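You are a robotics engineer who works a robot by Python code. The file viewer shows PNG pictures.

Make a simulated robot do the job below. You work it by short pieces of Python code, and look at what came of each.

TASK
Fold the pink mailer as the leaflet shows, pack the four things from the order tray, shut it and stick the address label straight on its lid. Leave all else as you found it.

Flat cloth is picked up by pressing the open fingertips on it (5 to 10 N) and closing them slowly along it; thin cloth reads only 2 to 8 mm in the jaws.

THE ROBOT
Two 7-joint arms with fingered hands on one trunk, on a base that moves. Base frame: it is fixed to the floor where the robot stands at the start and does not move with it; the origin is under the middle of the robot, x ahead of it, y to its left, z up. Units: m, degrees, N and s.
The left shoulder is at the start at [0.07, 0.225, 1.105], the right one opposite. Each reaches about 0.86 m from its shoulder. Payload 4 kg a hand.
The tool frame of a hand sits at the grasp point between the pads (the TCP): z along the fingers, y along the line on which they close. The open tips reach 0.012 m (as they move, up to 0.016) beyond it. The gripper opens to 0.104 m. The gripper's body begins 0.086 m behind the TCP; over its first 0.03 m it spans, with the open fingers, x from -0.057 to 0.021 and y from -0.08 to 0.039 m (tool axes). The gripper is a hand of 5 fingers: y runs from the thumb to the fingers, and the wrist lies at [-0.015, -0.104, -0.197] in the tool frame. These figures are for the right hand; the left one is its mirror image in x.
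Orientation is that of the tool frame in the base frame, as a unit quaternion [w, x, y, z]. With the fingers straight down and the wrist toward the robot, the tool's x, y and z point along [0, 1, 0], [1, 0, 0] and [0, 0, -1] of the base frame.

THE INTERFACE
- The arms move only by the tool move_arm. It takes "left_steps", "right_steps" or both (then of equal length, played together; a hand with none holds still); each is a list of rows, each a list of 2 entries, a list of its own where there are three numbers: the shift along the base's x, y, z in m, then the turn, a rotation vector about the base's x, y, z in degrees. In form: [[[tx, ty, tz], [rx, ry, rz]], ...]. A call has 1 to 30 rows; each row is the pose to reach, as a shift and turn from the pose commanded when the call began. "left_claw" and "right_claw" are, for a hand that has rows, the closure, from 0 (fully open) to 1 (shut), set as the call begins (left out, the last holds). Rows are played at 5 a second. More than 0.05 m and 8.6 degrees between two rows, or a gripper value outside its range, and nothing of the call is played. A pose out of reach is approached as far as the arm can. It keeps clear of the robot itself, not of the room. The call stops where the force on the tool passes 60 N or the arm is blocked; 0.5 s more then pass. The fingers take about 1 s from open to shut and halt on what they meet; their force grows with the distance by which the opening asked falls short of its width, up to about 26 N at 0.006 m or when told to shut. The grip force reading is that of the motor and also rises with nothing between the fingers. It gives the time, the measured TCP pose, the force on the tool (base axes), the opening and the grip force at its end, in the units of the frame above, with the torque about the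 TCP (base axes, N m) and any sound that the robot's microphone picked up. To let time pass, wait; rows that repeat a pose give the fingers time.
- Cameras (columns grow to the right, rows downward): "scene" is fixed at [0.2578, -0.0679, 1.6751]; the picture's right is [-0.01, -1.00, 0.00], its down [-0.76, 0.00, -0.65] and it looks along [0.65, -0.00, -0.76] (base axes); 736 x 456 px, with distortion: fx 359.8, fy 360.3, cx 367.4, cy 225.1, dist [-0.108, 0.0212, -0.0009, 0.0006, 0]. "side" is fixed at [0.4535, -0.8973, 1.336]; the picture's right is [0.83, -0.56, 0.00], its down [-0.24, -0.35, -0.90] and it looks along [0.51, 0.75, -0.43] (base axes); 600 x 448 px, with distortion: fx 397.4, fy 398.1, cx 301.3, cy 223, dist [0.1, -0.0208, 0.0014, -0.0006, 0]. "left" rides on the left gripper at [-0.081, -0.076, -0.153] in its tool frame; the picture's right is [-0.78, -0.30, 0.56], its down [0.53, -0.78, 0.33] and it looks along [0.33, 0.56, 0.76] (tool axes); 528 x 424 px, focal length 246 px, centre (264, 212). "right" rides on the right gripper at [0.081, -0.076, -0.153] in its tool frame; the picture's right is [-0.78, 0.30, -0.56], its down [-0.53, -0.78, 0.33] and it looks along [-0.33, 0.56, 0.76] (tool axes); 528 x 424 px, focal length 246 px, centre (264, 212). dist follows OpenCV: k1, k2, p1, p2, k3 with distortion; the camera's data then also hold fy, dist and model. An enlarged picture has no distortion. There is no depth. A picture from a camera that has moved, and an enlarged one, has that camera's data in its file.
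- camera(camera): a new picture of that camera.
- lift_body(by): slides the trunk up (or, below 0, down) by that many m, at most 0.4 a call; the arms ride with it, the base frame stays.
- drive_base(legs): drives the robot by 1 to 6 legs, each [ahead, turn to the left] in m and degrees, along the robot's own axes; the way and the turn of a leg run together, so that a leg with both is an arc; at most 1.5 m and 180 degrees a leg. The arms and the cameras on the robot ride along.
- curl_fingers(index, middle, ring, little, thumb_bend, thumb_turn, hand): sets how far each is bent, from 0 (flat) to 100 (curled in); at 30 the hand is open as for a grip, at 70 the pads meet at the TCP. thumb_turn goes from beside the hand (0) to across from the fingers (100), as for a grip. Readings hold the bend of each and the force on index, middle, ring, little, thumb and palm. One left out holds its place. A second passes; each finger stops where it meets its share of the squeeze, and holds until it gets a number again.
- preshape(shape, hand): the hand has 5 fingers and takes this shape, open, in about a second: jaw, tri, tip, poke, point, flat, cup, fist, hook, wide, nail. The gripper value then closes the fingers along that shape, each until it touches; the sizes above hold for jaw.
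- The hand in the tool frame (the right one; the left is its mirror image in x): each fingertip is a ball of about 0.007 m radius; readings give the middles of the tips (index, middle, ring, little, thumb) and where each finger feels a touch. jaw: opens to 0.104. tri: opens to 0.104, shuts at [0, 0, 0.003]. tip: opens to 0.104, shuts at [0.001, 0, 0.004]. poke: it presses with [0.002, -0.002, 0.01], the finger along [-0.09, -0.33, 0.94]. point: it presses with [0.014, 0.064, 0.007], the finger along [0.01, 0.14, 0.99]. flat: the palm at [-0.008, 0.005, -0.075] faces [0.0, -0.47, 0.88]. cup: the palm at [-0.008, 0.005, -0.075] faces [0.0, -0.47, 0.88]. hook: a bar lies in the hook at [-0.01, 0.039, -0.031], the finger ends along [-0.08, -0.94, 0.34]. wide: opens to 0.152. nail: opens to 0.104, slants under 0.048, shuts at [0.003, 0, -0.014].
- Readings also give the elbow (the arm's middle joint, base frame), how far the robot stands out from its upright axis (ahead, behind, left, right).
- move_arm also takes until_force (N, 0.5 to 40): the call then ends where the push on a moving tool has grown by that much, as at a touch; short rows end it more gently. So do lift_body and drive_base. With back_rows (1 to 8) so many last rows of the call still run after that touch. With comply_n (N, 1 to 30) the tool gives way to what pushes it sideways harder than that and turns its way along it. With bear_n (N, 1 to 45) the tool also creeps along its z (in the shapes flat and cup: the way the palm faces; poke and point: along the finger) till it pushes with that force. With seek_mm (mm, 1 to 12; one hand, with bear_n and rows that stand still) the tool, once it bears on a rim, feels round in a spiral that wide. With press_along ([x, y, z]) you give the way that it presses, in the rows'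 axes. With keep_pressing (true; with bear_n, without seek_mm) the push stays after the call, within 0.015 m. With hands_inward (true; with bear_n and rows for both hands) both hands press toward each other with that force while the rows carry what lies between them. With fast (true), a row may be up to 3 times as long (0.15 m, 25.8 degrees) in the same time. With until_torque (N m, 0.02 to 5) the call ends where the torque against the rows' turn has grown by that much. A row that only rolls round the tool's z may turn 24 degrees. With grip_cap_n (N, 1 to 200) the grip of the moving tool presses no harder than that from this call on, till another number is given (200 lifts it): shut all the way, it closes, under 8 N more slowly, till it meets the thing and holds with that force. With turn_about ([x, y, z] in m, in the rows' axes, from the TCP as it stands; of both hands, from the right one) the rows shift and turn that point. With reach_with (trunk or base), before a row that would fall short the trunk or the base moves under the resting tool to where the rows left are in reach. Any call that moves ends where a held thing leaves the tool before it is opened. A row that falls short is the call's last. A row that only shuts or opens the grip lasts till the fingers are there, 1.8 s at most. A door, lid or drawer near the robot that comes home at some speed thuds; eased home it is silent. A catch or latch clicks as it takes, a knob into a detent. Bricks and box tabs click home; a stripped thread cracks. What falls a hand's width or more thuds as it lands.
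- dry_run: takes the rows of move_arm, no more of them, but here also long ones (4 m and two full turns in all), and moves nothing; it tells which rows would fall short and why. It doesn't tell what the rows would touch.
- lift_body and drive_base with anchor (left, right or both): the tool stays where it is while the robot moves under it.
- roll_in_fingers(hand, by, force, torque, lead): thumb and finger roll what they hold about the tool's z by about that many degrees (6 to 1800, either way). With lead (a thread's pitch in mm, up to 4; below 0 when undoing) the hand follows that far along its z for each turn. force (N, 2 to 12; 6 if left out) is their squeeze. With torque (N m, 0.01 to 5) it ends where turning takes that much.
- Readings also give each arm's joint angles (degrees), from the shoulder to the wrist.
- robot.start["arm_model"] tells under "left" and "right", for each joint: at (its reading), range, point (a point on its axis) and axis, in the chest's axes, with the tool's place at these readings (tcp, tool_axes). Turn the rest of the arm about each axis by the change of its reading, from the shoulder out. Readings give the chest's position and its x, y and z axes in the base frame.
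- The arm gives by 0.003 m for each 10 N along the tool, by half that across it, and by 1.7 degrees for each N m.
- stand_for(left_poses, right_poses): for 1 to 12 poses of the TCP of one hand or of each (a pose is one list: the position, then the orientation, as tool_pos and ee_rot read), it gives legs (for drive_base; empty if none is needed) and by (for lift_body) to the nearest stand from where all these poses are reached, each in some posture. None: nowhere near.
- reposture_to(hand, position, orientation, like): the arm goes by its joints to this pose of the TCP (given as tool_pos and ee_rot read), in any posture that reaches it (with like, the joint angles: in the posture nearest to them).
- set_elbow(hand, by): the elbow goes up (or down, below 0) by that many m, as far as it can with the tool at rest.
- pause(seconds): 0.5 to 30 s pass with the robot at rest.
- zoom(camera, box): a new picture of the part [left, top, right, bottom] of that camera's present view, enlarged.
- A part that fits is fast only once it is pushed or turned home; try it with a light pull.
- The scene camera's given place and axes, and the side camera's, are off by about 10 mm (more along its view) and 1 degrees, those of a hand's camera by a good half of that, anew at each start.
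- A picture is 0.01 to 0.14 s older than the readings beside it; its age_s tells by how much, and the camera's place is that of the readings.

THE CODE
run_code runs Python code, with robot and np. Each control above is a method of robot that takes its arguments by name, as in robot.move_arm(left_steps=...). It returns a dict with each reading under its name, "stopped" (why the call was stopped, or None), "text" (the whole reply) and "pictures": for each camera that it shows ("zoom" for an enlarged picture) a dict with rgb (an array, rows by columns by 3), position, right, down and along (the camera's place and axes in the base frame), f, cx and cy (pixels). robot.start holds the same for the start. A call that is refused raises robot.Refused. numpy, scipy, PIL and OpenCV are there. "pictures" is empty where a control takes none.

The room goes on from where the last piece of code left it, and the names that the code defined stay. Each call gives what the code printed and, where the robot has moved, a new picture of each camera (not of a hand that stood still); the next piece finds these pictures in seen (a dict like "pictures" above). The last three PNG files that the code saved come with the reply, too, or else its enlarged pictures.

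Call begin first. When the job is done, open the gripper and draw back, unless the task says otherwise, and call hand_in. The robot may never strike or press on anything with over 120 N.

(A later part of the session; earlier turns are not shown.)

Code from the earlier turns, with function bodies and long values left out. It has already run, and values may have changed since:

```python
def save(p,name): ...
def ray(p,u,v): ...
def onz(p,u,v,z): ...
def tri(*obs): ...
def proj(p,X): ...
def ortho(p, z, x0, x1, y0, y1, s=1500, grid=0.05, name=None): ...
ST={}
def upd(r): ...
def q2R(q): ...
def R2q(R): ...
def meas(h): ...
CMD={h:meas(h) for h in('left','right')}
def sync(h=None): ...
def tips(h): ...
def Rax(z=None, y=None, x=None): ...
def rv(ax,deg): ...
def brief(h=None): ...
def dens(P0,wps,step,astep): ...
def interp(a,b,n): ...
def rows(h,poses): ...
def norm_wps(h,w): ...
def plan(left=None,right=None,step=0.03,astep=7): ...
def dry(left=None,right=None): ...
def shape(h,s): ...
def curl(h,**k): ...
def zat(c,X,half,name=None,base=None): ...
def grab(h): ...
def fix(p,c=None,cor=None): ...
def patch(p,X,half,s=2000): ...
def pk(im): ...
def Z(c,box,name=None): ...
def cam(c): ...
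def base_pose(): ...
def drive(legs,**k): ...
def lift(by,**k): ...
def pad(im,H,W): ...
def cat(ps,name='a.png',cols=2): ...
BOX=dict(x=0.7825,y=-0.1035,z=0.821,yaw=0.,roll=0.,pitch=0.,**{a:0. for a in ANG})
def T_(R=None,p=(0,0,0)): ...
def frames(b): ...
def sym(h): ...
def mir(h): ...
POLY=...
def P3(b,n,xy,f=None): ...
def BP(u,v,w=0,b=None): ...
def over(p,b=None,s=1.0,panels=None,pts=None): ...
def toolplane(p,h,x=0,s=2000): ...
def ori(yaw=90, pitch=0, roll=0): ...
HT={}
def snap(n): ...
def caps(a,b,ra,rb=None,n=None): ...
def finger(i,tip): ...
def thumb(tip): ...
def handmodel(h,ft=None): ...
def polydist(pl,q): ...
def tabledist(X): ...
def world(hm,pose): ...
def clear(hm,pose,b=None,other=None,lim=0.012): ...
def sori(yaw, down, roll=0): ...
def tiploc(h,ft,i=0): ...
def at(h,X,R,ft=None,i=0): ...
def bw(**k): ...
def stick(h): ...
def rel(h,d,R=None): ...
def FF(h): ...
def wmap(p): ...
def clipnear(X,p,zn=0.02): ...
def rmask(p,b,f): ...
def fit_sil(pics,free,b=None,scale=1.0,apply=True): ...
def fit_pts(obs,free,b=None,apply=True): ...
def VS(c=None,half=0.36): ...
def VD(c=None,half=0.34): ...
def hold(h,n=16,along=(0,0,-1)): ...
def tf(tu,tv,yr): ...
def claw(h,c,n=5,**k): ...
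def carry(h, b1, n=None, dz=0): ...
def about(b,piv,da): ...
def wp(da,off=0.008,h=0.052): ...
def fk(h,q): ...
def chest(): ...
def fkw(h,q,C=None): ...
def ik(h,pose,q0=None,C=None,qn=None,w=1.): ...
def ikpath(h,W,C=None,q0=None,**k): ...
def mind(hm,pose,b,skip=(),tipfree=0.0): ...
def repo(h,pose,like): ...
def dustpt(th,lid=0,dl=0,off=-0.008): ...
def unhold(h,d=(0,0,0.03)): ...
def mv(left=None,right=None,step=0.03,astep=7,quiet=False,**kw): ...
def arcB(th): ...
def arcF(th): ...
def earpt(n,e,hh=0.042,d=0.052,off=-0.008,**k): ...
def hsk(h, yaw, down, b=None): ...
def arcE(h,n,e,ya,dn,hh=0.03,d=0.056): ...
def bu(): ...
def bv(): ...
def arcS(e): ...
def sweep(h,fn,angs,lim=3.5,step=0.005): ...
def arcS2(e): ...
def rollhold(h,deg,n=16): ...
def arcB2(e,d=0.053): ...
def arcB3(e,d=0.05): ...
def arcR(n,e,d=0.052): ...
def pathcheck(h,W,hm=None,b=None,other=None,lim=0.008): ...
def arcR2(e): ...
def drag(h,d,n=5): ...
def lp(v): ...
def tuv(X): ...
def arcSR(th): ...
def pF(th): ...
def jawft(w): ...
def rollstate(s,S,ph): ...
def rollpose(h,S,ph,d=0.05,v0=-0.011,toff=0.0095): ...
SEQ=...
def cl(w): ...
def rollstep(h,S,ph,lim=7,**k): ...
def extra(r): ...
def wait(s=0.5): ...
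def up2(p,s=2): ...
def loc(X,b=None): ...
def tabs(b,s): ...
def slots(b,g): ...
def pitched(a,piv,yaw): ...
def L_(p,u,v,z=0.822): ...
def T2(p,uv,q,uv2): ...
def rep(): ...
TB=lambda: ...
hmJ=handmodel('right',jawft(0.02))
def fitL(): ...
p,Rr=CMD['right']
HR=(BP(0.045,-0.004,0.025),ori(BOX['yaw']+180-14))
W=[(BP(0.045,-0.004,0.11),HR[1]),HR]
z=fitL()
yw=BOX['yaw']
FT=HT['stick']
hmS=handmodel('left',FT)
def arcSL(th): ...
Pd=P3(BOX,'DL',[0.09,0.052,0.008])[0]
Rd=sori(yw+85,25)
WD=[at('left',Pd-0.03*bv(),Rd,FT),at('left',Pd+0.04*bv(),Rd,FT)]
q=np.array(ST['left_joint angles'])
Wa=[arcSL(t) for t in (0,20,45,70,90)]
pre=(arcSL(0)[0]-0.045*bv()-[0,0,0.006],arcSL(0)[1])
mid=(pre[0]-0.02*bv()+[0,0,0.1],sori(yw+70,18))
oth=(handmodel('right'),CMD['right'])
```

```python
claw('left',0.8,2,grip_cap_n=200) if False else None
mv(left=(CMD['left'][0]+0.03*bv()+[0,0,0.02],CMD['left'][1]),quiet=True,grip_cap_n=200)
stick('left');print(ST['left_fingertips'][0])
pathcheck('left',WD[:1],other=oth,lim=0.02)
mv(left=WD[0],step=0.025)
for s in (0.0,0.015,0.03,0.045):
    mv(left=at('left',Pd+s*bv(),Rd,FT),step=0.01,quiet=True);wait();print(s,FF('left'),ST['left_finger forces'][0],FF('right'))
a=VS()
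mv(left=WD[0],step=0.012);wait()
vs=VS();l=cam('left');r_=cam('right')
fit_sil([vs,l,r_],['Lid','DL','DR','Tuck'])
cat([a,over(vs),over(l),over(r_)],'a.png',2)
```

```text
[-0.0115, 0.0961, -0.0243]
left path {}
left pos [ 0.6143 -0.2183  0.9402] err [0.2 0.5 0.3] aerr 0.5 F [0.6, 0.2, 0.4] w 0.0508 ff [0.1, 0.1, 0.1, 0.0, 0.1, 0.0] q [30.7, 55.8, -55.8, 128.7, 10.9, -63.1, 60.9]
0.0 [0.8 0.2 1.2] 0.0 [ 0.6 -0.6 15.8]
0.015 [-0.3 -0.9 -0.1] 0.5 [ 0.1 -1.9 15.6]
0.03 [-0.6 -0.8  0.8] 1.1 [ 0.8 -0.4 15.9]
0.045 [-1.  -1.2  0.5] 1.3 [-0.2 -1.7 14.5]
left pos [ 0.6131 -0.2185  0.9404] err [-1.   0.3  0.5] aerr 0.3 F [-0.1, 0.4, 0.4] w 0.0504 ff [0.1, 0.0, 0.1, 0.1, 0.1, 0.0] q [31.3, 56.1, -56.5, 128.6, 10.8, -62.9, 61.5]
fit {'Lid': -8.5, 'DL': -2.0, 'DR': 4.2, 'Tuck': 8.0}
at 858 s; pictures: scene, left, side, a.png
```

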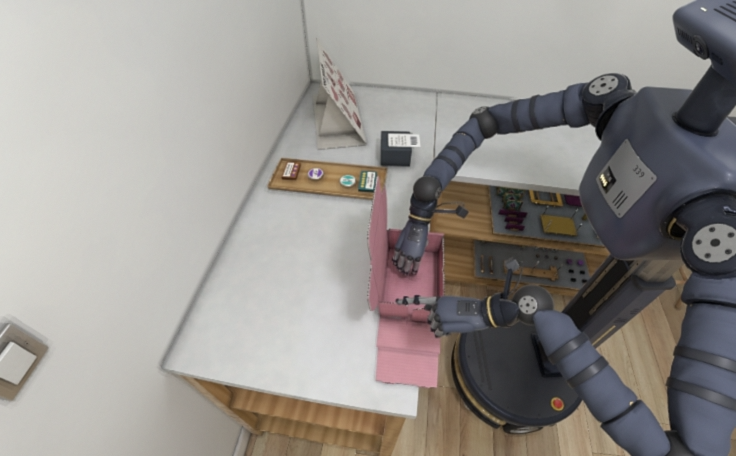

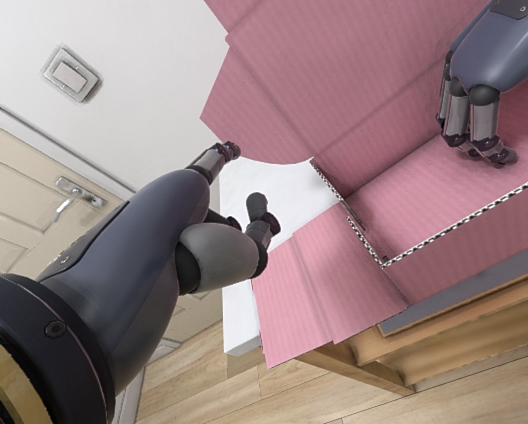

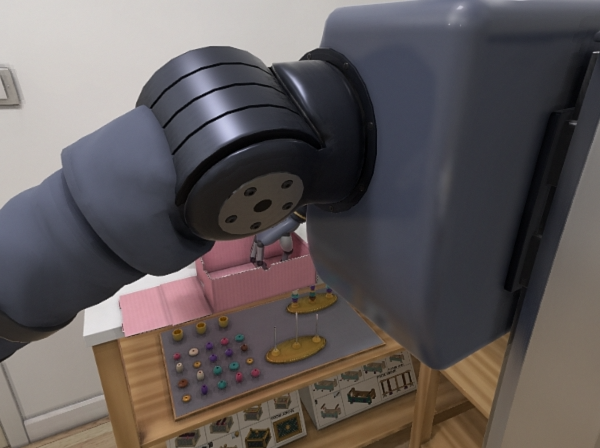

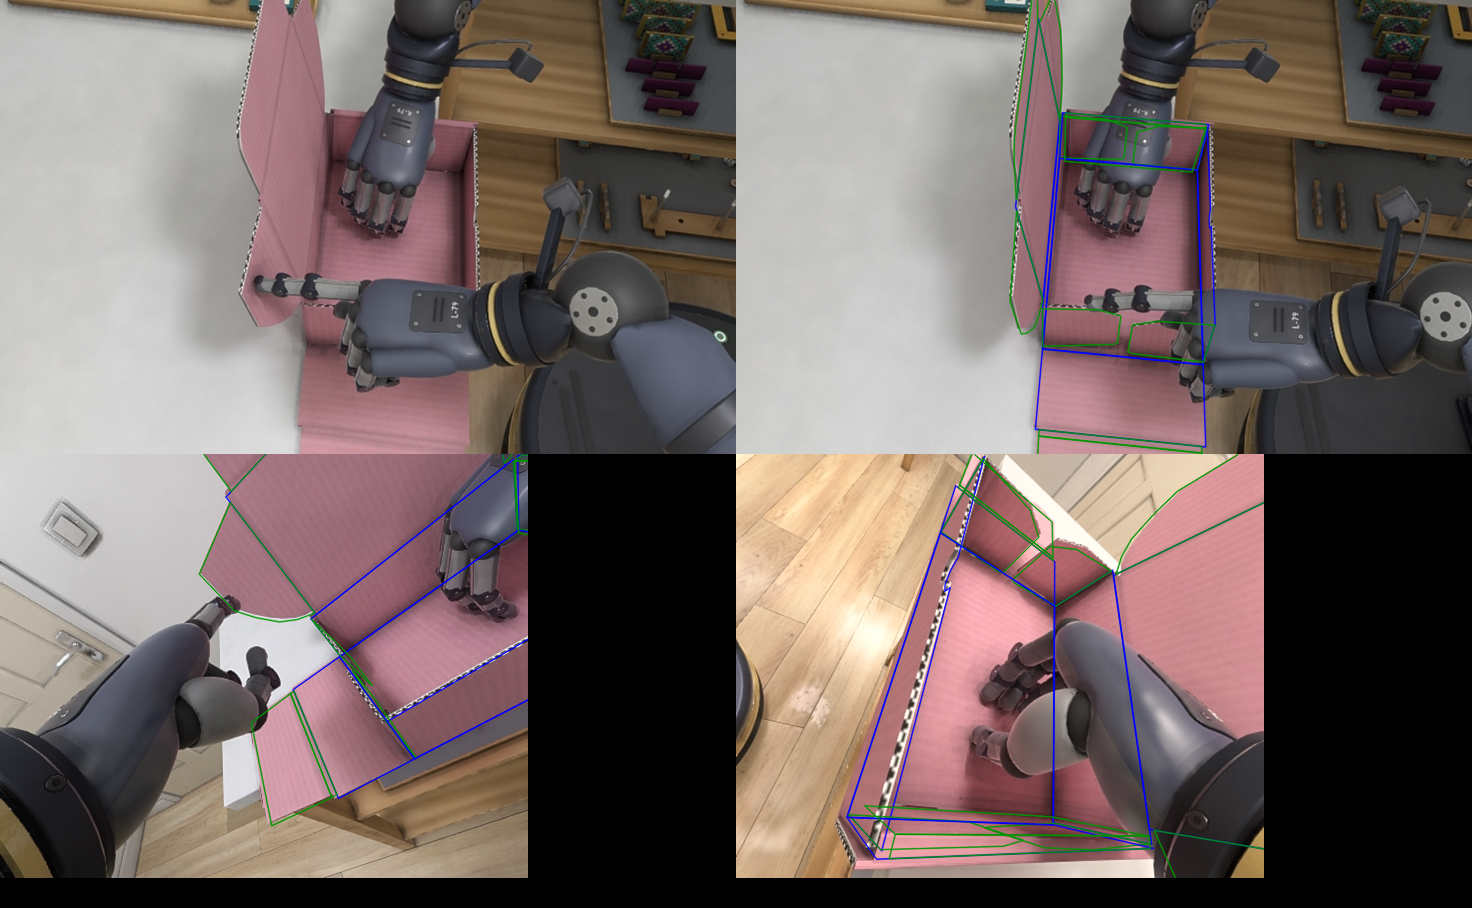

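```python
a0=arcSL(0);under=(a0[0]-[0,0,0.015],a0[1]);pre=(under[0]-0.045*bv(),a0[1]);mid=(pre[0]-0.02*bv()+[0,0,0.1],sori(yw+70,18))
pathcheck('left',[mid,pre,under],other=oth,lim=0.015)
mv(left=[mid,pre],step=0.025);wait()
print(loc(tips('left')[0]))
mv(left=under,step=0.01);wait();print(FF('left'),ST['left_finger forces'])
cat([zat('scene',BP(-0.22,-0.06,0),0.1),over(cam('left'))],'a.png',2)
```

```text
left path {'IL': (2.0, 'index', '23/23')}
left pos [ 0.5092 -0.3166  0.7267] err [ 1.1 -0.1 -1.6] aerr 0.4 F [0.2, -0.5, 0.3] w 0.0504 ff [0.0, 0.0, 0.0, 0.1, 0.0, 0.0] q [-1.7, 61.5, -57.1, 90.5, -123.7, -27.3, 170.6]
[-0.2296 -0.0983 -0.0243]
left pos [ 0.512  -0.2707  0.7294] err [-1.   1.1  1.1] aerr 0.3 F [0.1, -0.2, 0.3] w 0.0504 ff [0.0, 0.0, 0.0, 0.0, 0.0, 0.0] q [9.6, 59.7, -64.8, 86.1, -122.4, -25.3, 173.7]
[-0.4 -0.7  0. ] [0.0, 0.0, 0.0, 0.1, 0.0, 0.0]
at 863 s; pictures: scene, left, side, a.png
```

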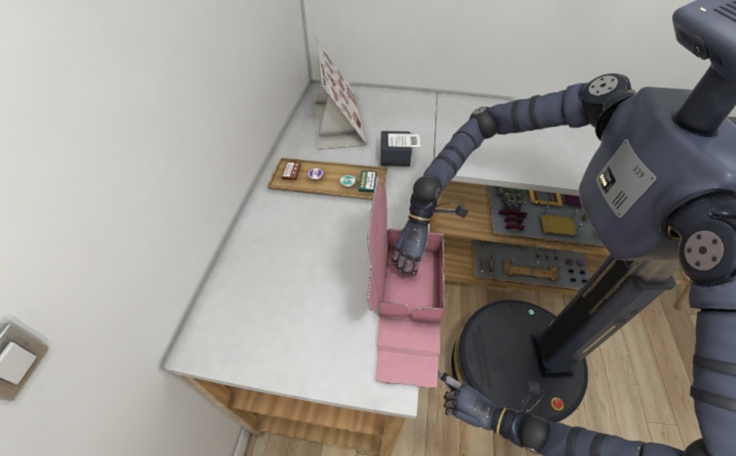

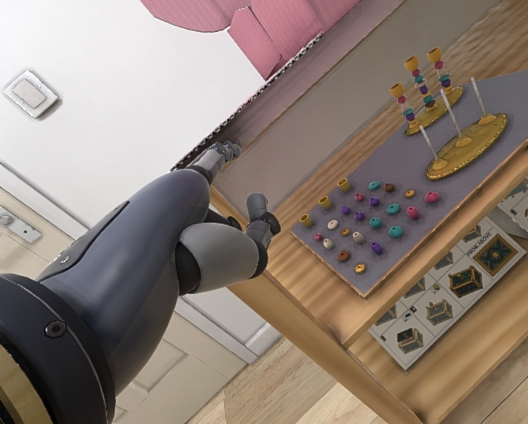

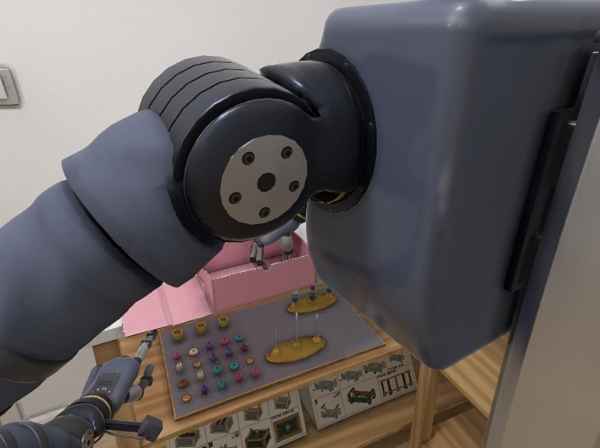

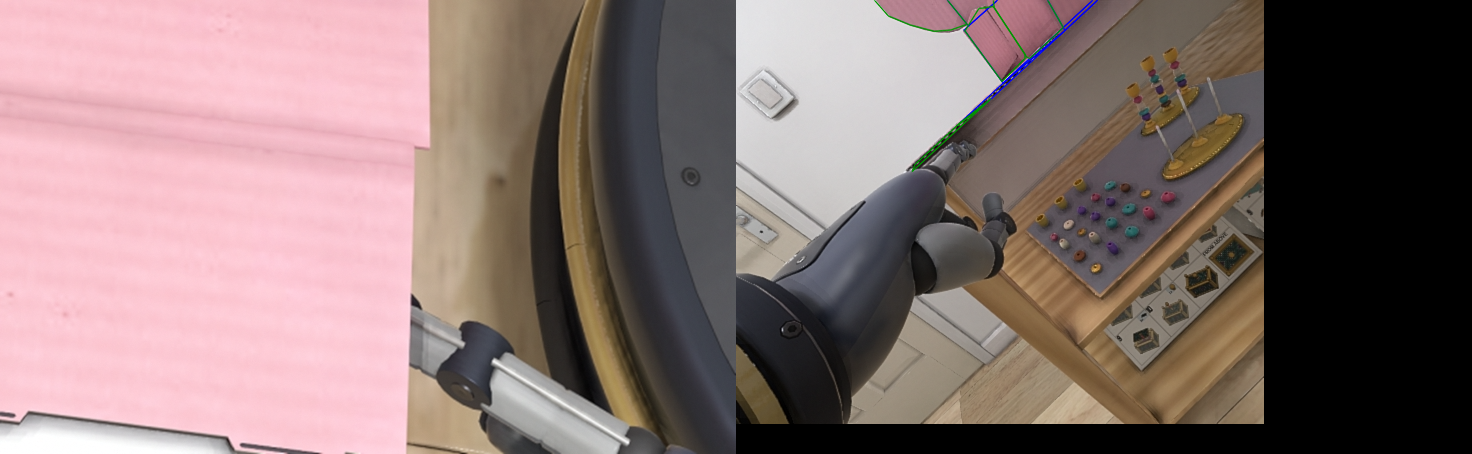

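```python
print(dry(left=[arcSL(t) for t in (0,5,12,20,30,40,50,60,70,80,90)]))
ok=sweep('left',arcSL,[0,5,12,20,30,40,50,60])
print(FF('right'),ST['left_joint angles'])
BOX.update(SL=58,rL=5,IL=5)
cat([over(VS()),over(cam('left')),over(cam('right'))],'a.png',2)
```

```text
every row is in reach
left fingertips at the last pose, as now bent (base frame): [[0.672, -0.224, 0.936], [0.617, -0.319, 0.926], [0.601, -0.32, 0.931], [0.589, -0.317, 0.934], [0.658, -0.284, 0.913]]
0 [-0.4 -1.   0.4] 0.2 | 5 [-0.1  0.7 -0.3] 0.4 | 12 [-0.3  0.2 -0.4] 1.1 | 20 [ 0.9  0.2 -0.9] 0.9 | 30 [-0.3 -0.1 -0.4] 0.9 | 40 [ 0.2  0.9 -0.8] 1.1 | 50 [-1.1  0.2  0.7] 0.9 | 60 [-1.  -0.9 -0.7] 0.6 | 
[ 1.2  0.  15.3] [15.5, 70.7, -64.9, 124.8, -27.6, -33.6, 87.7]
at 883 s; pictures: scene, left, side, a.png
```

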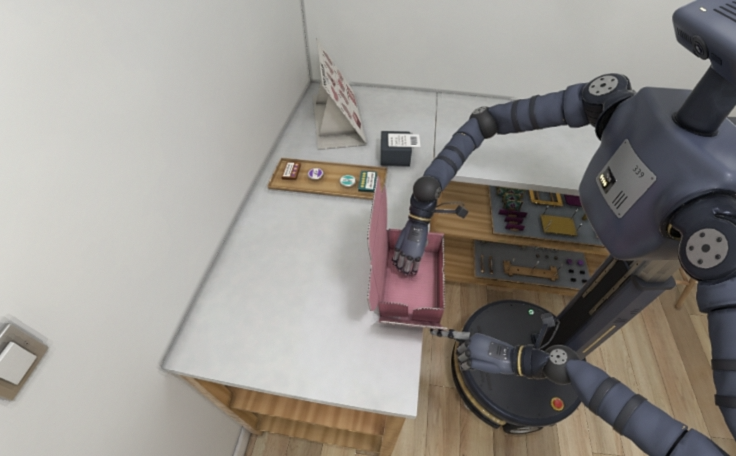

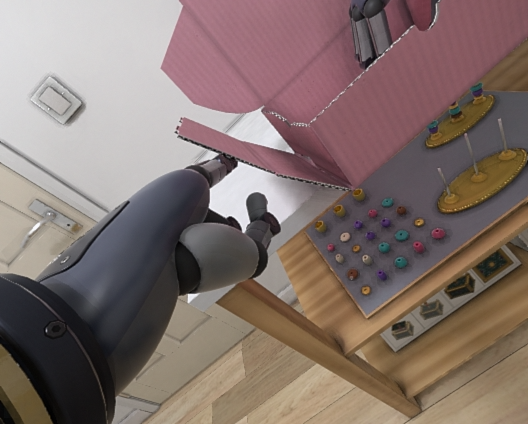

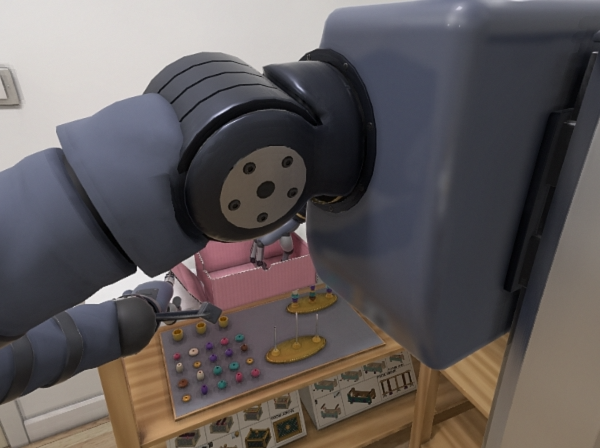

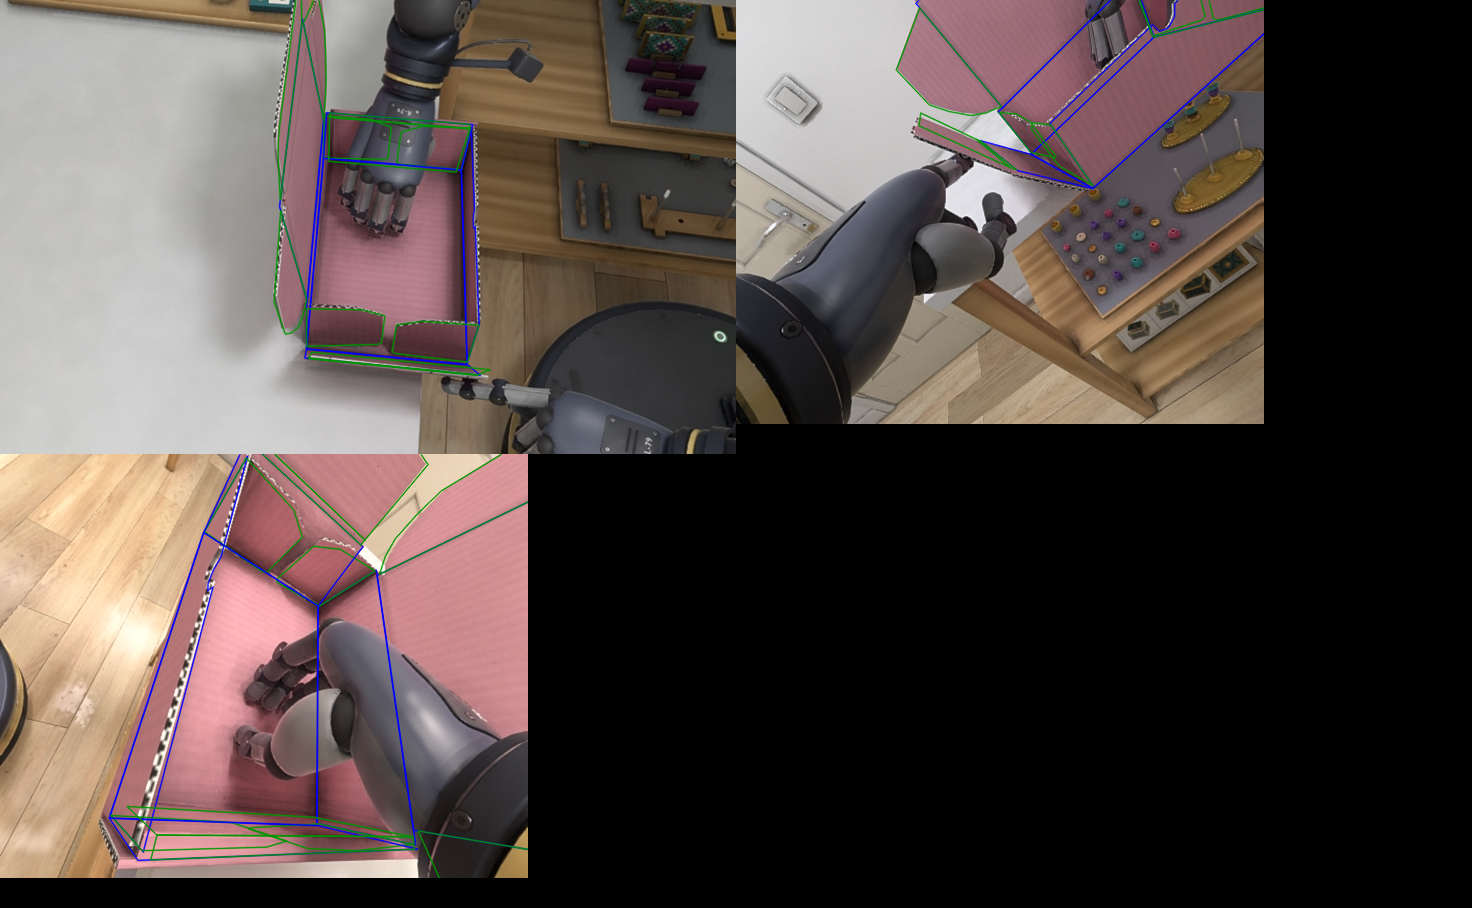

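```python
ok=sweep('left',arcSL,[70,80,88,94])
a=VS();b=cam('left')
sweep('left',arcSL,[75,60,48])
vs=VS();l=cam('left');r_=cam('right')
fit_sil([vs,l],['SL','IL'])
cat([a,b,over(vs),over(l)],'a.png',2)
q=np.array(ST['left_joint angles'])
WR=[rollpose('left',S,ph)[0] for S,ph in SEQ]
print([ (np.round(loc(w[0]),3),round(rollpose('left',*s)[1],3)) for w,s in zip(WR,SEQ)])
for q0 in (q,[50,27,-68,80,82,-57,-47],[51,41,-72,91,-94,52,136]):
    print('---');ikpath('left',[WR[i] for i in (0,3,7,10,13)],q0=np.array(q0,float),qn=np.array(q0,float))
```

```text
70 [-1.   0.5 -0.4] 0.7 | 80 [-0.8 -0.5 -0.5] 0.5 | 88 [0.2 0.5 0.3] 0.5 | 94 [-0.4 -0.8  0.4] 0.6 | 
75 [-2.1 -0.7  0.1] 0.3 | 60 [-0.2  1.   0.2] 0.1 | 48 [-0.2 -0.5  0.3] 0.0 | 
fit {'SL': 61.5, 'IL': 2.2}
[(array([-0.242, -0.011,  0.085]), np.float64(0.073)), (array([-0.219, -0.011,  0.101]), np.float64(0.073)), (array([-0.186, -0.011,  0.113]), np.float64(0.073)), (array([-0.147, -0.011,  0.116]), np.float64(0.073)), (array([-0.132, -0.011,  0.111]), np.float64(0.073)), (array([-0.116, -0.011,  0.101]), np.float64(0.071)), (array([-0.105, -0.011,  0.09 ]), np.float64(0.067)), (array([-0.096, -0.011,  0.076]), np.float64(0.06)), (array([-0.095, -0.011,  0.068]), np.float64(0.056)), (array([-0.095, -0.011,  0.061]), np.float64(0.049)), (array([-0.098, -0.011,  0.052]), np.float64(0.042)), (array([-0.102, -0.011,  0.044]), np.float64(0.033)), (array([-0.107, -0.011,  0.037]), np.float64(0.022)), (array([-0.113, -0.011,  0.033]), np.float64(0.009))]
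---
left [ 51.  43. -59.  53. -44.  85.  76.] err 0.0 margin 30 elbow [ 0.35 -0.44  1.11]
left [ 52.  44. -63.  71. -44.  70.  87.] err 0.0 margin 45 elbow [ 0.35 -0.43  1.11]
left [ 50.  38. -67.  70. -45.  64.  85.] err 0.0 margin 51 elbow [ 0.38 -0.42  1.09]
left [ 56.  37. -71.  79. -74.  61. 109.] err 0.0 margin 54 elbow [ 0.39 -0.41  1.11]
left [ 56.  36. -72.  79. -82.  63. 114.] err 0.0 margin 52 elbow [ 0.39 -0.4   1.11]
---
left [  47.   41.  -50.   53.  129.  -88. -102.] err 0.0 margin 27 elbow [ 0.36 -0.44  1.09]
left [ 45.  40. -50.  71. 126. -75. -89.] err 0.0 margin 38 elbow [ 0.36 -0.44  1.08]
left [ 44.  35. -54.  70. 124. -69. -90.] err 0.0 margin 40 elbow [ 0.39 -0.44  1.06]
left [ 50.  34. -61.  79.  99. -66. -69.] err 0.0 margin 49 elbow [ 0.39 -0.42  1.08]
left [ 51.  34. -63.  79.  92. -68. -65.] err 0.0 margin 47 elbow [ 0.4  -0.41  1.08]
---
left [ 51.  43. -59.  53. -44.  85.  76.] err 0.0 margin 30 elbow [ 0.35 -0.44  1.11]
left [ 50.  43. -59.  71. -47.  72.  88.] err 0.0 margin 43 elbow [ 0.35 -0.44  1.1 ]
left [ 48.  37. -62.  70. -49.  66.  87.] err 0.0 margin 49 elbow [ 0.38 -0.43  1.08]
left [ 54.  36. -69.  79. -75.  62. 110.] err 0.0 margin 53 elbow [ 0.39 -0.41  1.1 ]
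left [ 55.  35. -71.  79. -83.  64. 115.] err 0.0 margin 51 elbow [ 0.39 -0.41  1.1 ]
at 900 s; pictures: scene, left, side, a.png
```

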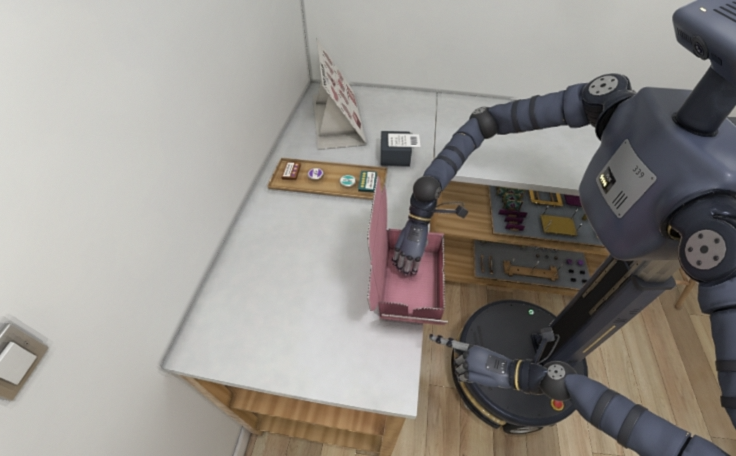

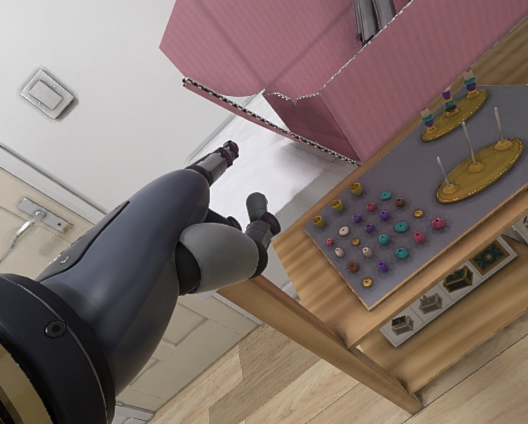

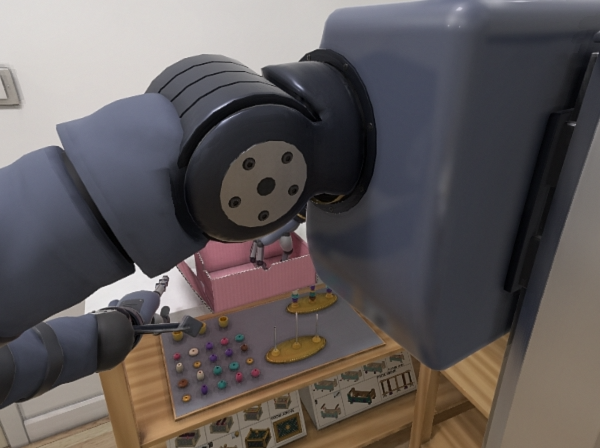

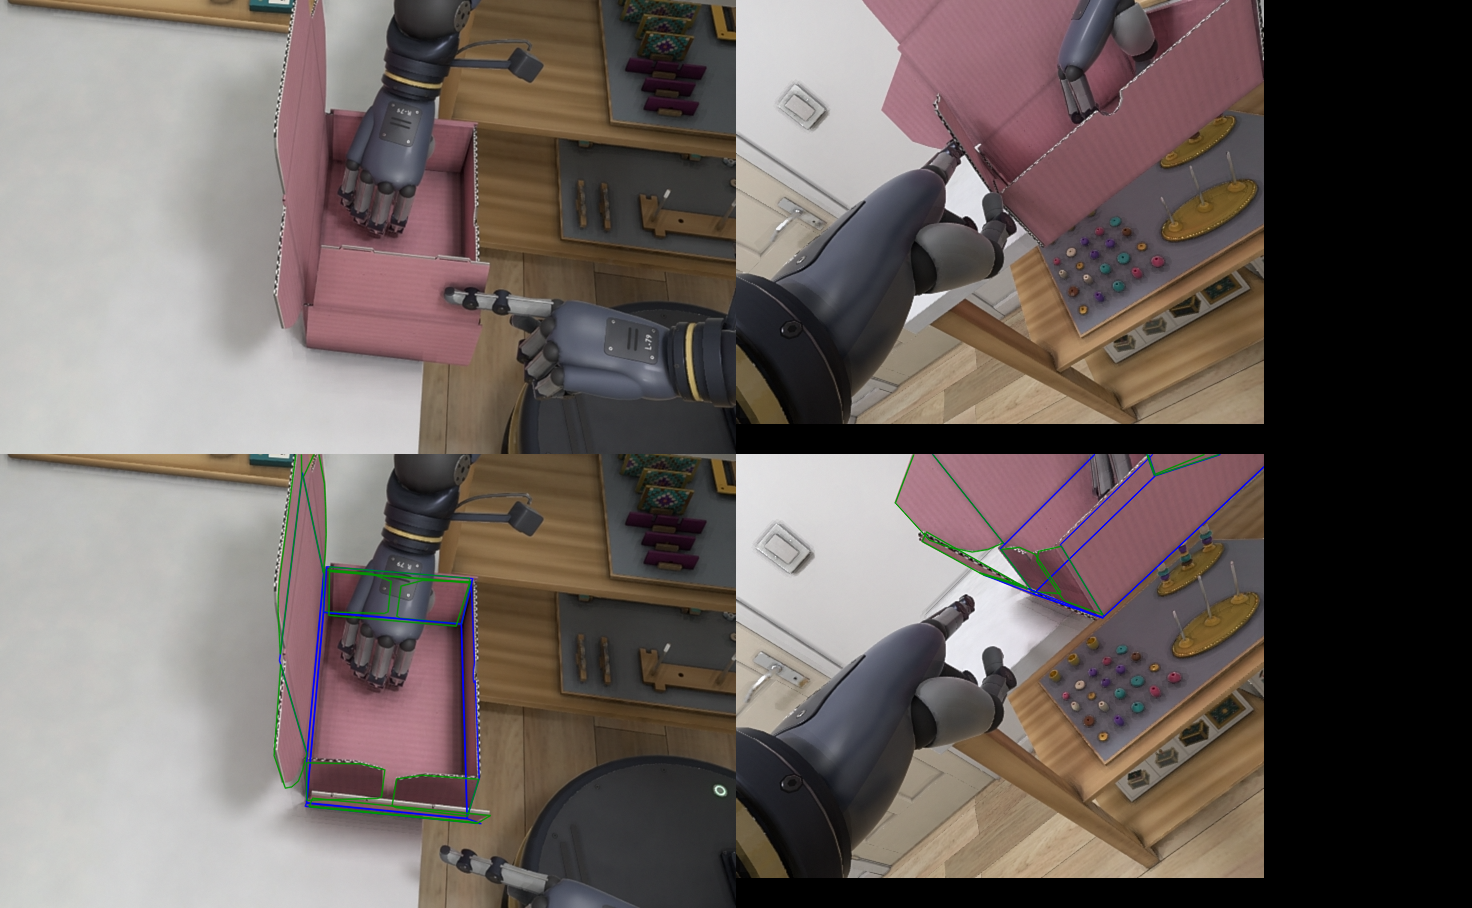

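```python
BOX.update(SL=63,rL=4,IL=4)
def jpath(h,q0,q1,hm,other=None,lim=0.03,n=20):
    out={};P=[]
    for t in np.linspace(0,1,n):
        p,R,_=fkw(h,np.array(q0)*(1-t)+np.array(q1)*t,None);P.append(p)
        for k,v in clear(hm,(p,R),None,other,lim).items():
            d=float(v.split()[1])
            if k not in out or d<out[k][0]: out[k]=(d,v.split()[0],round(t,2))
    print('jpath',out,'mid',np.round(P[n//4],2),np.round(P[n//2],2),np.round(P[3*n//4],2))
w1=(CMD['left'][0]-0.07*bu()+[0,0,0.08],rv('z',-15)*CMD['left'][1])
pathcheck('left',[w1]);print(dry(left=w1))
mv(left=w1,step=0.025)
shape('left','jaw');claw('left',cl(0.073),3)
pre=(WR[0][0]-0.07*bu()+[0,0,0.05]-0.02*bv(),WR[0][1])
q1,e,m=ik('left',pre,q0=[51,43,-59,53,-44,85,76],qn=[51,43,-59,53,-44,85,76]);print(q1,e,m)
jpath('left',ST['left_joint angles'],q1,handmodel('left'))
```

```text
left path {}
every row is in reach
left fingertips at the last pose, as now bent (base frame): [[0.543, -0.221, 0.988], [0.456, -0.291, 0.975], [0.442, -0.285, 0.98], [0.431, -0.279, 0.983], [0.508, -0.273, 0.962]]
left pos [ 0.4831 -0.2753  0.9248] err [ 0.6 -0.3 -0.4] aerr 0.2 F [-0.9, -1.3, -0.5] w 0.0525 ff [0.1, 0.1, 0.0, 0.0, 0.0, 0.0] q [-35.4, 79.1, 3.9, 117.1, -61.8, 11.6, 122.8]
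[ 52.7218  50.4974 -55.5032  52.5189 -42.8702  94.1927  77.1569] 8.081047116155467e-05 20.80730134282824
jpath {} mid [ 0.44 -0.26  0.88] [ 0.45 -0.24  0.87] [ 0.47 -0.21  0.9 ]
at 905 s; pictures: scene, left, side
```

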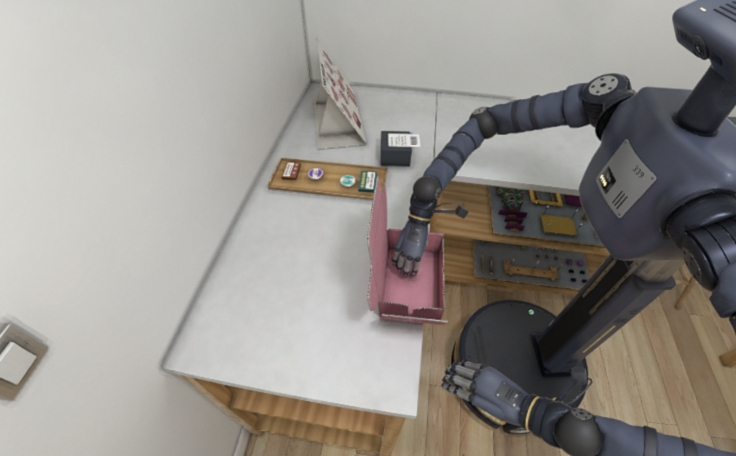

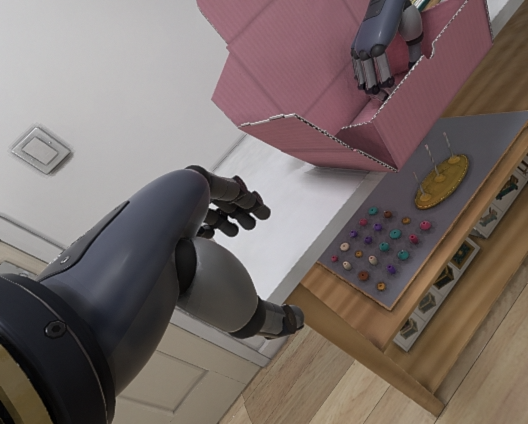

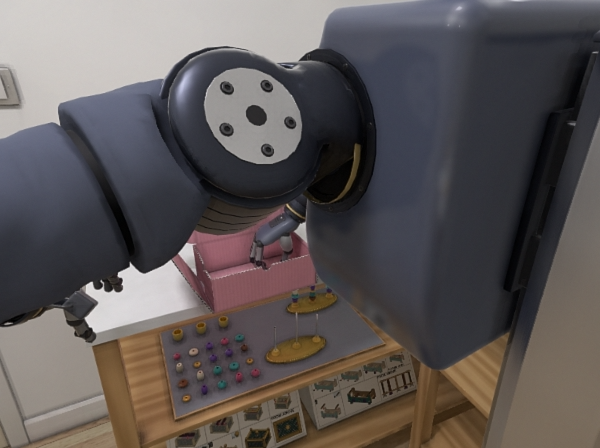

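```python
W=[(CMD['left'][0]+[0,0.02,0.04],CMD['left'][1]),pre,WR[0]]
oth=(handmodel('right'),CMD['right'])
pathcheck('left',W,other=oth,lim=0.02);print(dry(left=W+WR[1:]))
mv(left=W[:2],step=0.025,astep=6)
mv(left=W[2],step=0.012)
for S,ph in SEQ[1:8]:
    if not rollstep('left',S,ph): break
BOX.update(SL=S,rL=ph/2,IL=ph/2)
cat([over(VS()),over(cam('left')),over(cam('right'))],'a.png',2)
```

```text
left path {}
every row is in reach
left fingertips at the last pose, as now bent (base frame): [[0.723, -0.2, 0.851], [0.725, -0.183, 0.851], [0.728, -0.166, 0.855], [0.732, -0.151, 0.869], [0.637, -0.184, 0.851]]
left pos [ 0.482  -0.1863  0.9563] err [0.6 0.7 0.1] aerr 0.4 F [1.0, 0.2, -0.6] w 0.0755 ff [0.0, 0.1, 0.1, 0.0, 0.1, 0.0] q [44.5, 45.5, -33.3, 53.2, -57.5, 100.3, 82.4]
left pos [ 0.5539 -0.1738  0.9066] err [0.7 1.  0.4] aerr 0.4 F [0.7, -0.6, -0.1] w 0.0755 ff [0.0, 0.0, 0.0, 0.0, 0.1, 0.1] q [42.2, 38.3, -36.3, 53.9, -60.6, 91.8, 81.4]
62 10 w 0.075/0.073 [-1.   0.4 -0.4] [0.1, 0.0, 0.0, 0.1, 0.1, 0.0] [ 1.2  0.5 17.2]
76 12 w 0.075/0.073 [-0.1 -0.2 -0.4] [0.0, 0.4, 0.0, 0.0, 0.0, 0.0] [-1.3 -0.4 16.4]
90 18 w 0.075/0.073 [-1.4  0.8  0.1] [1.5, 0.0, 0.0, 0.1, 0.0, 0.0] [ 1.5 -1.8 15.3]
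90 35 w 0.075/0.073 [-2.1 -0.2  1.3] [2.1, 0.0, 0.1, 0.0, 0.0, 0.0] [ 1.1 -1.  14. ]
90 55 w 0.069/0.071 [-1.6  1.4  2.4] [0.0, 2.4, 0.0, 0.0, 0.0, 0.0] [ 0.6 -0.8 14.9]
90 72 w 0.069/0.067 [-1.   0.1  0.9] [0.0, 1.8, 0.0, 0.0, 0.1, 0.0] [-0.3  0.9 14.2]
90 90 w 0.060/0.060 [-1.   1.3  1.5] [0.1, 1.4, 0.1, 0.0, 0.1, 0.1] [-0.4 -0.8 15.9]
at 927 s; pictures: scene, left, side, a.png
```

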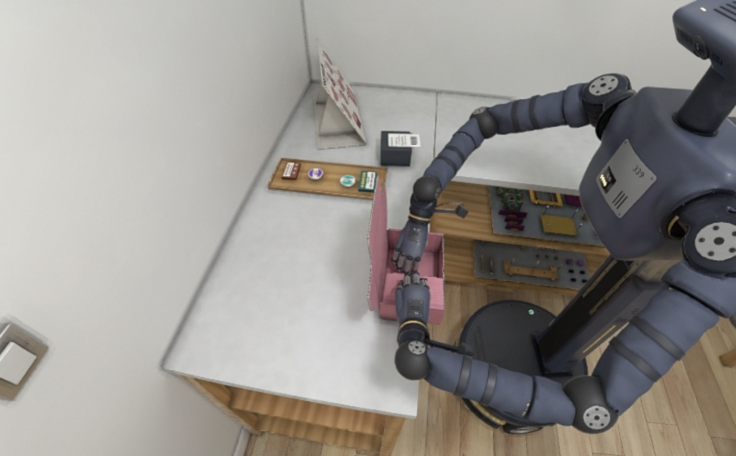

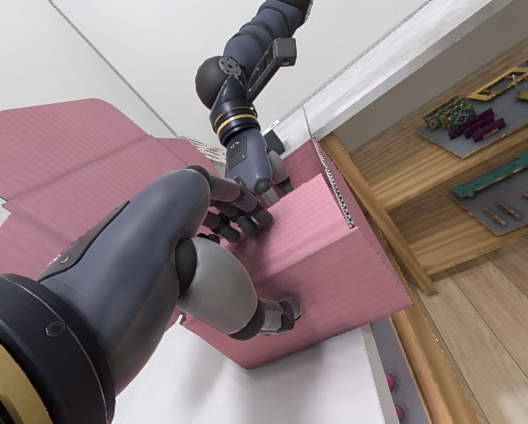

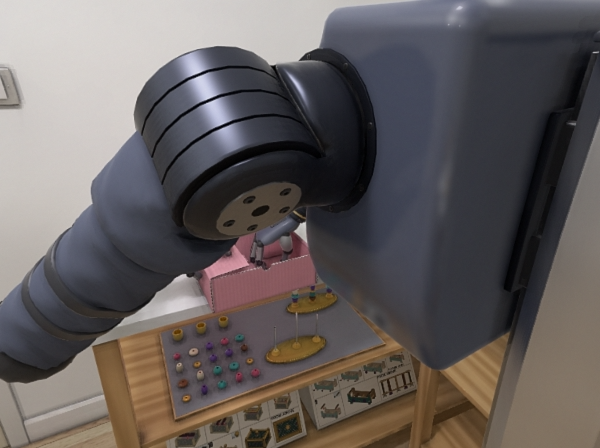

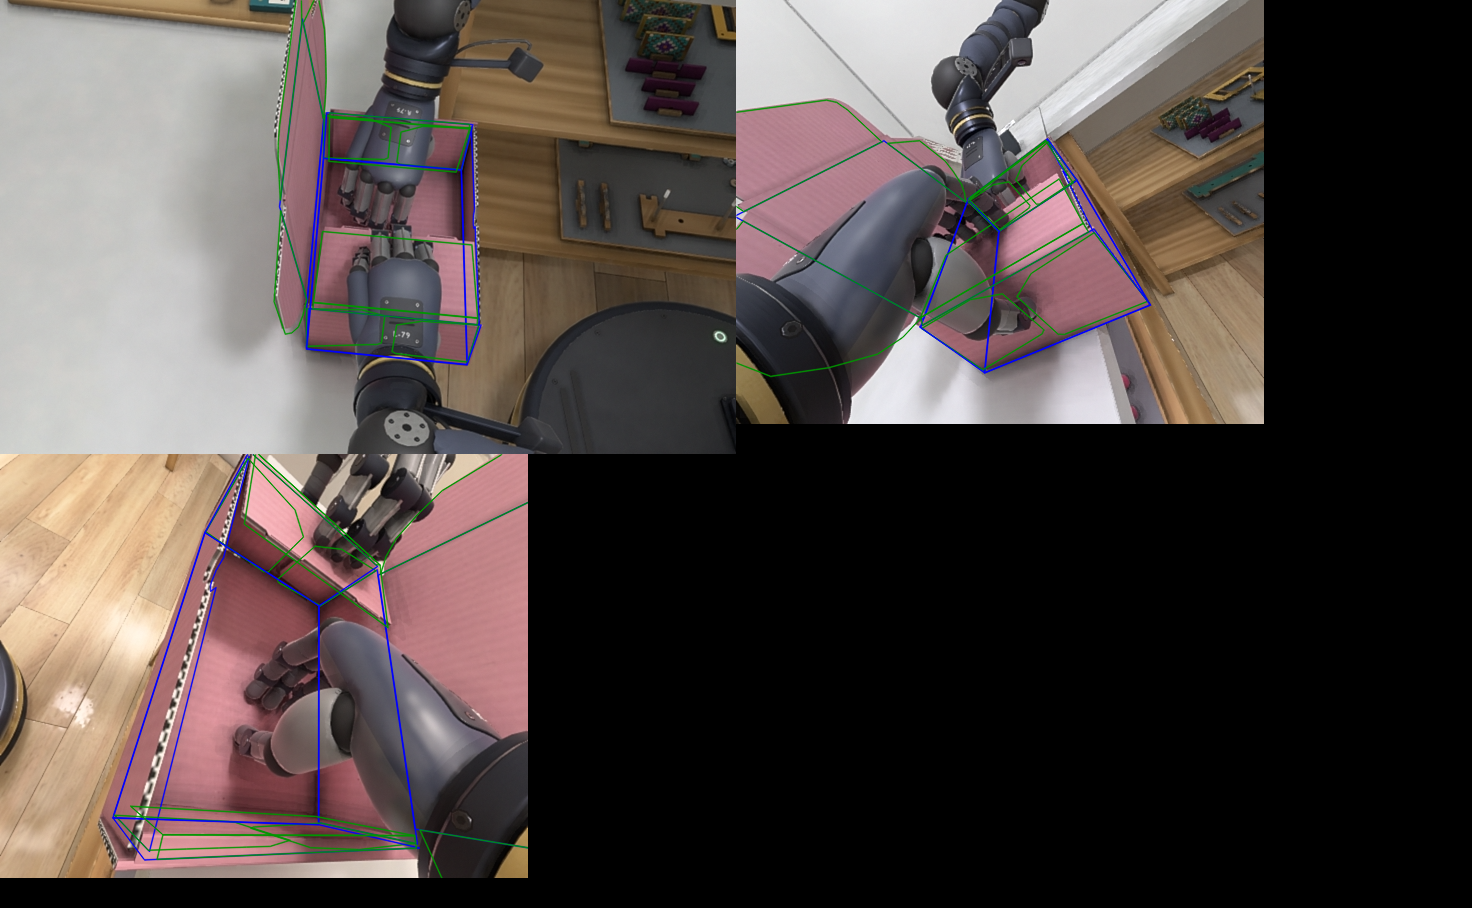

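```python
for S,ph in SEQ[8:13]:
    if not rollstep('left',S,ph,lim=5): break
BOX.update(SL=S,rL=ph/2,IL=ph/2)
cat([over(VS()),over(cam('left')),zat('right',BP(-0.11,0,0.03),0.12)],'a.png',2)
```

```text
90 105 w 0.051/0.056 [-3.4  0.1  2.6] [0.5, 0.1, 1.2, 0.0, 2.4, 0.0] [ 0.2  0.1 15.3]
90 120 w 0.050/0.049 [ 0.2 -0.5  2.6] [0.5, 0.0, 1.5, 0.0, 0.0, 0.0] [ 0.8  0.4 15.8]
90 135 w 0.040/0.042 [-1.8 -0.3  3.2] [1.2, 0.6, 0.5, 0.0, 2.6, 0.0] [ 0.2  0.4 15.9]
90 150 w 0.029/0.033 [-0.5  0.1  2.9] [1.0, 0.1, 0.6, 0.0, 2.3, 0.1] [ 0.5  0.1 16.8]
90 165 w 0.025/0.022 [-1.4 -2.1  7.8] [3.9, 0.8, 0.9, 0.0, 6.5, 0.1] [-1.   1.8 15.1]
at 935 s; pictures: scene, left, side, a.png
```

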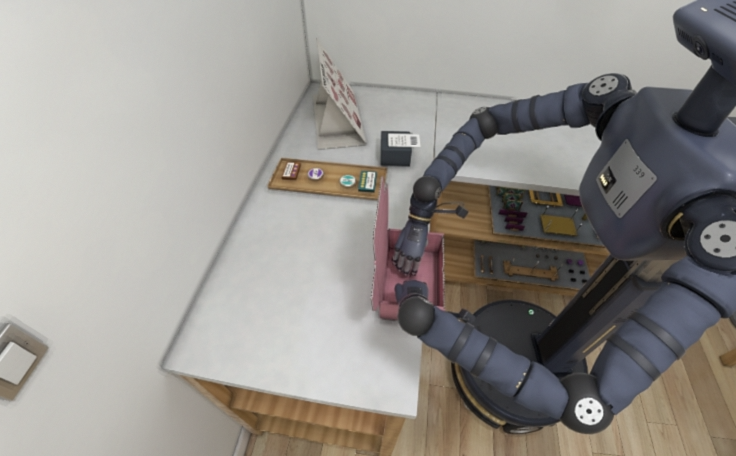

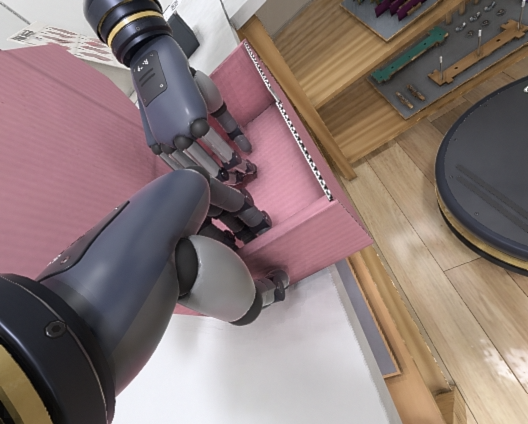

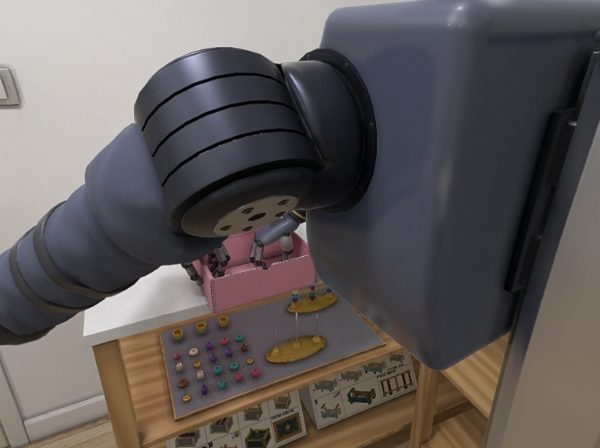

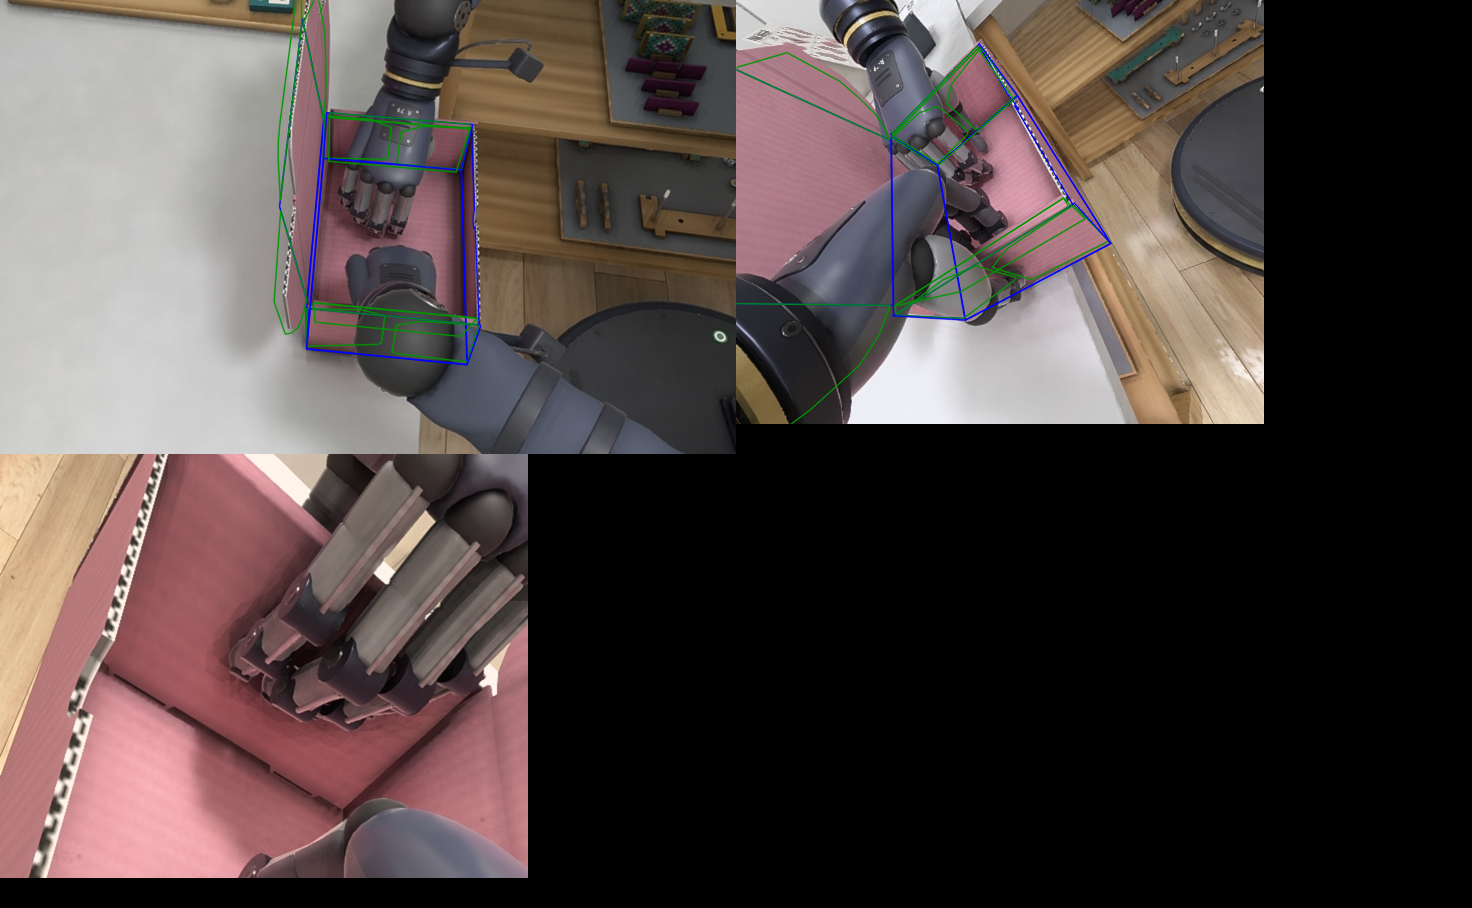

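```python
claw('left',cl(0.034),4);wait();print(ST['left_width'],FF('left'),ST['left_finger forces'])
RL=ori(BOX['yaw']+0,0)
w=(BP(-0.1145,0.004,0.026)-RL.apply([0,0.005,0.002]),RL)
print(loc(CMD['left'][0]),loc(w[0]),clear(handmodel('left'),w,bw(rL=82,IL=82),lim=0.012))
mv(left=w,step=0.004,astep=3,quiet=True);wait();print(FF('left'),ST['left_finger forces'])
claw('left',1.0,10,grip_cap_n=8);wait();print(ST['left_width'],ST['left_gripper_force'],FF('left'),ST['left_finger forces'],FF('right'))
pm,Rm=meas('left');print([np.round(loc(pm+Rm.apply(t)),4) for t in ST['left_touch'] if t is not None])
cat([zat('right',BP(-0.11,-0.04,0.0),0.035),zat('right',BP(-0.11,0.04,0.0),0.035),zat('left',BP(-0.113,-0.06,0.07),0.035),cam('left')],'a.png',2)
```

```text
0.0338 [2.1 0.1 0.1] [1.2, 0.4, 0.0, 0.0, 0.0, 0.0]
[-0.1074 -0.011   0.0373] [-0.1195  0.004   0.028 ] {'eBL': 'middle 4', 'eFL': 'index 9', 'SL': 'little 11', 'IL': 'little -7'}
[ 6.7 -5.8  5.5] [4.4, 2.7, 2.2, 0.1, 0.0, 0.1]
0.0253 7.6 [ 5.1 -2.4  3.8] [4.2, 3.9, 1.8, 1.2, 5.7, 0.0] [-0.8  0.  15.4]
[array([-0.0964, -0.0022,  0.0243]), array([-0.0967,  0.0164,  0.0238]), array([-0.0978,  0.0323,  0.0273]), array([-0.1003,  0.047 ,  0.0395]), array([-0.123 ,  0.005 ,  0.0273])]
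at 945 s; pictures: scene, left, side, a.png
```

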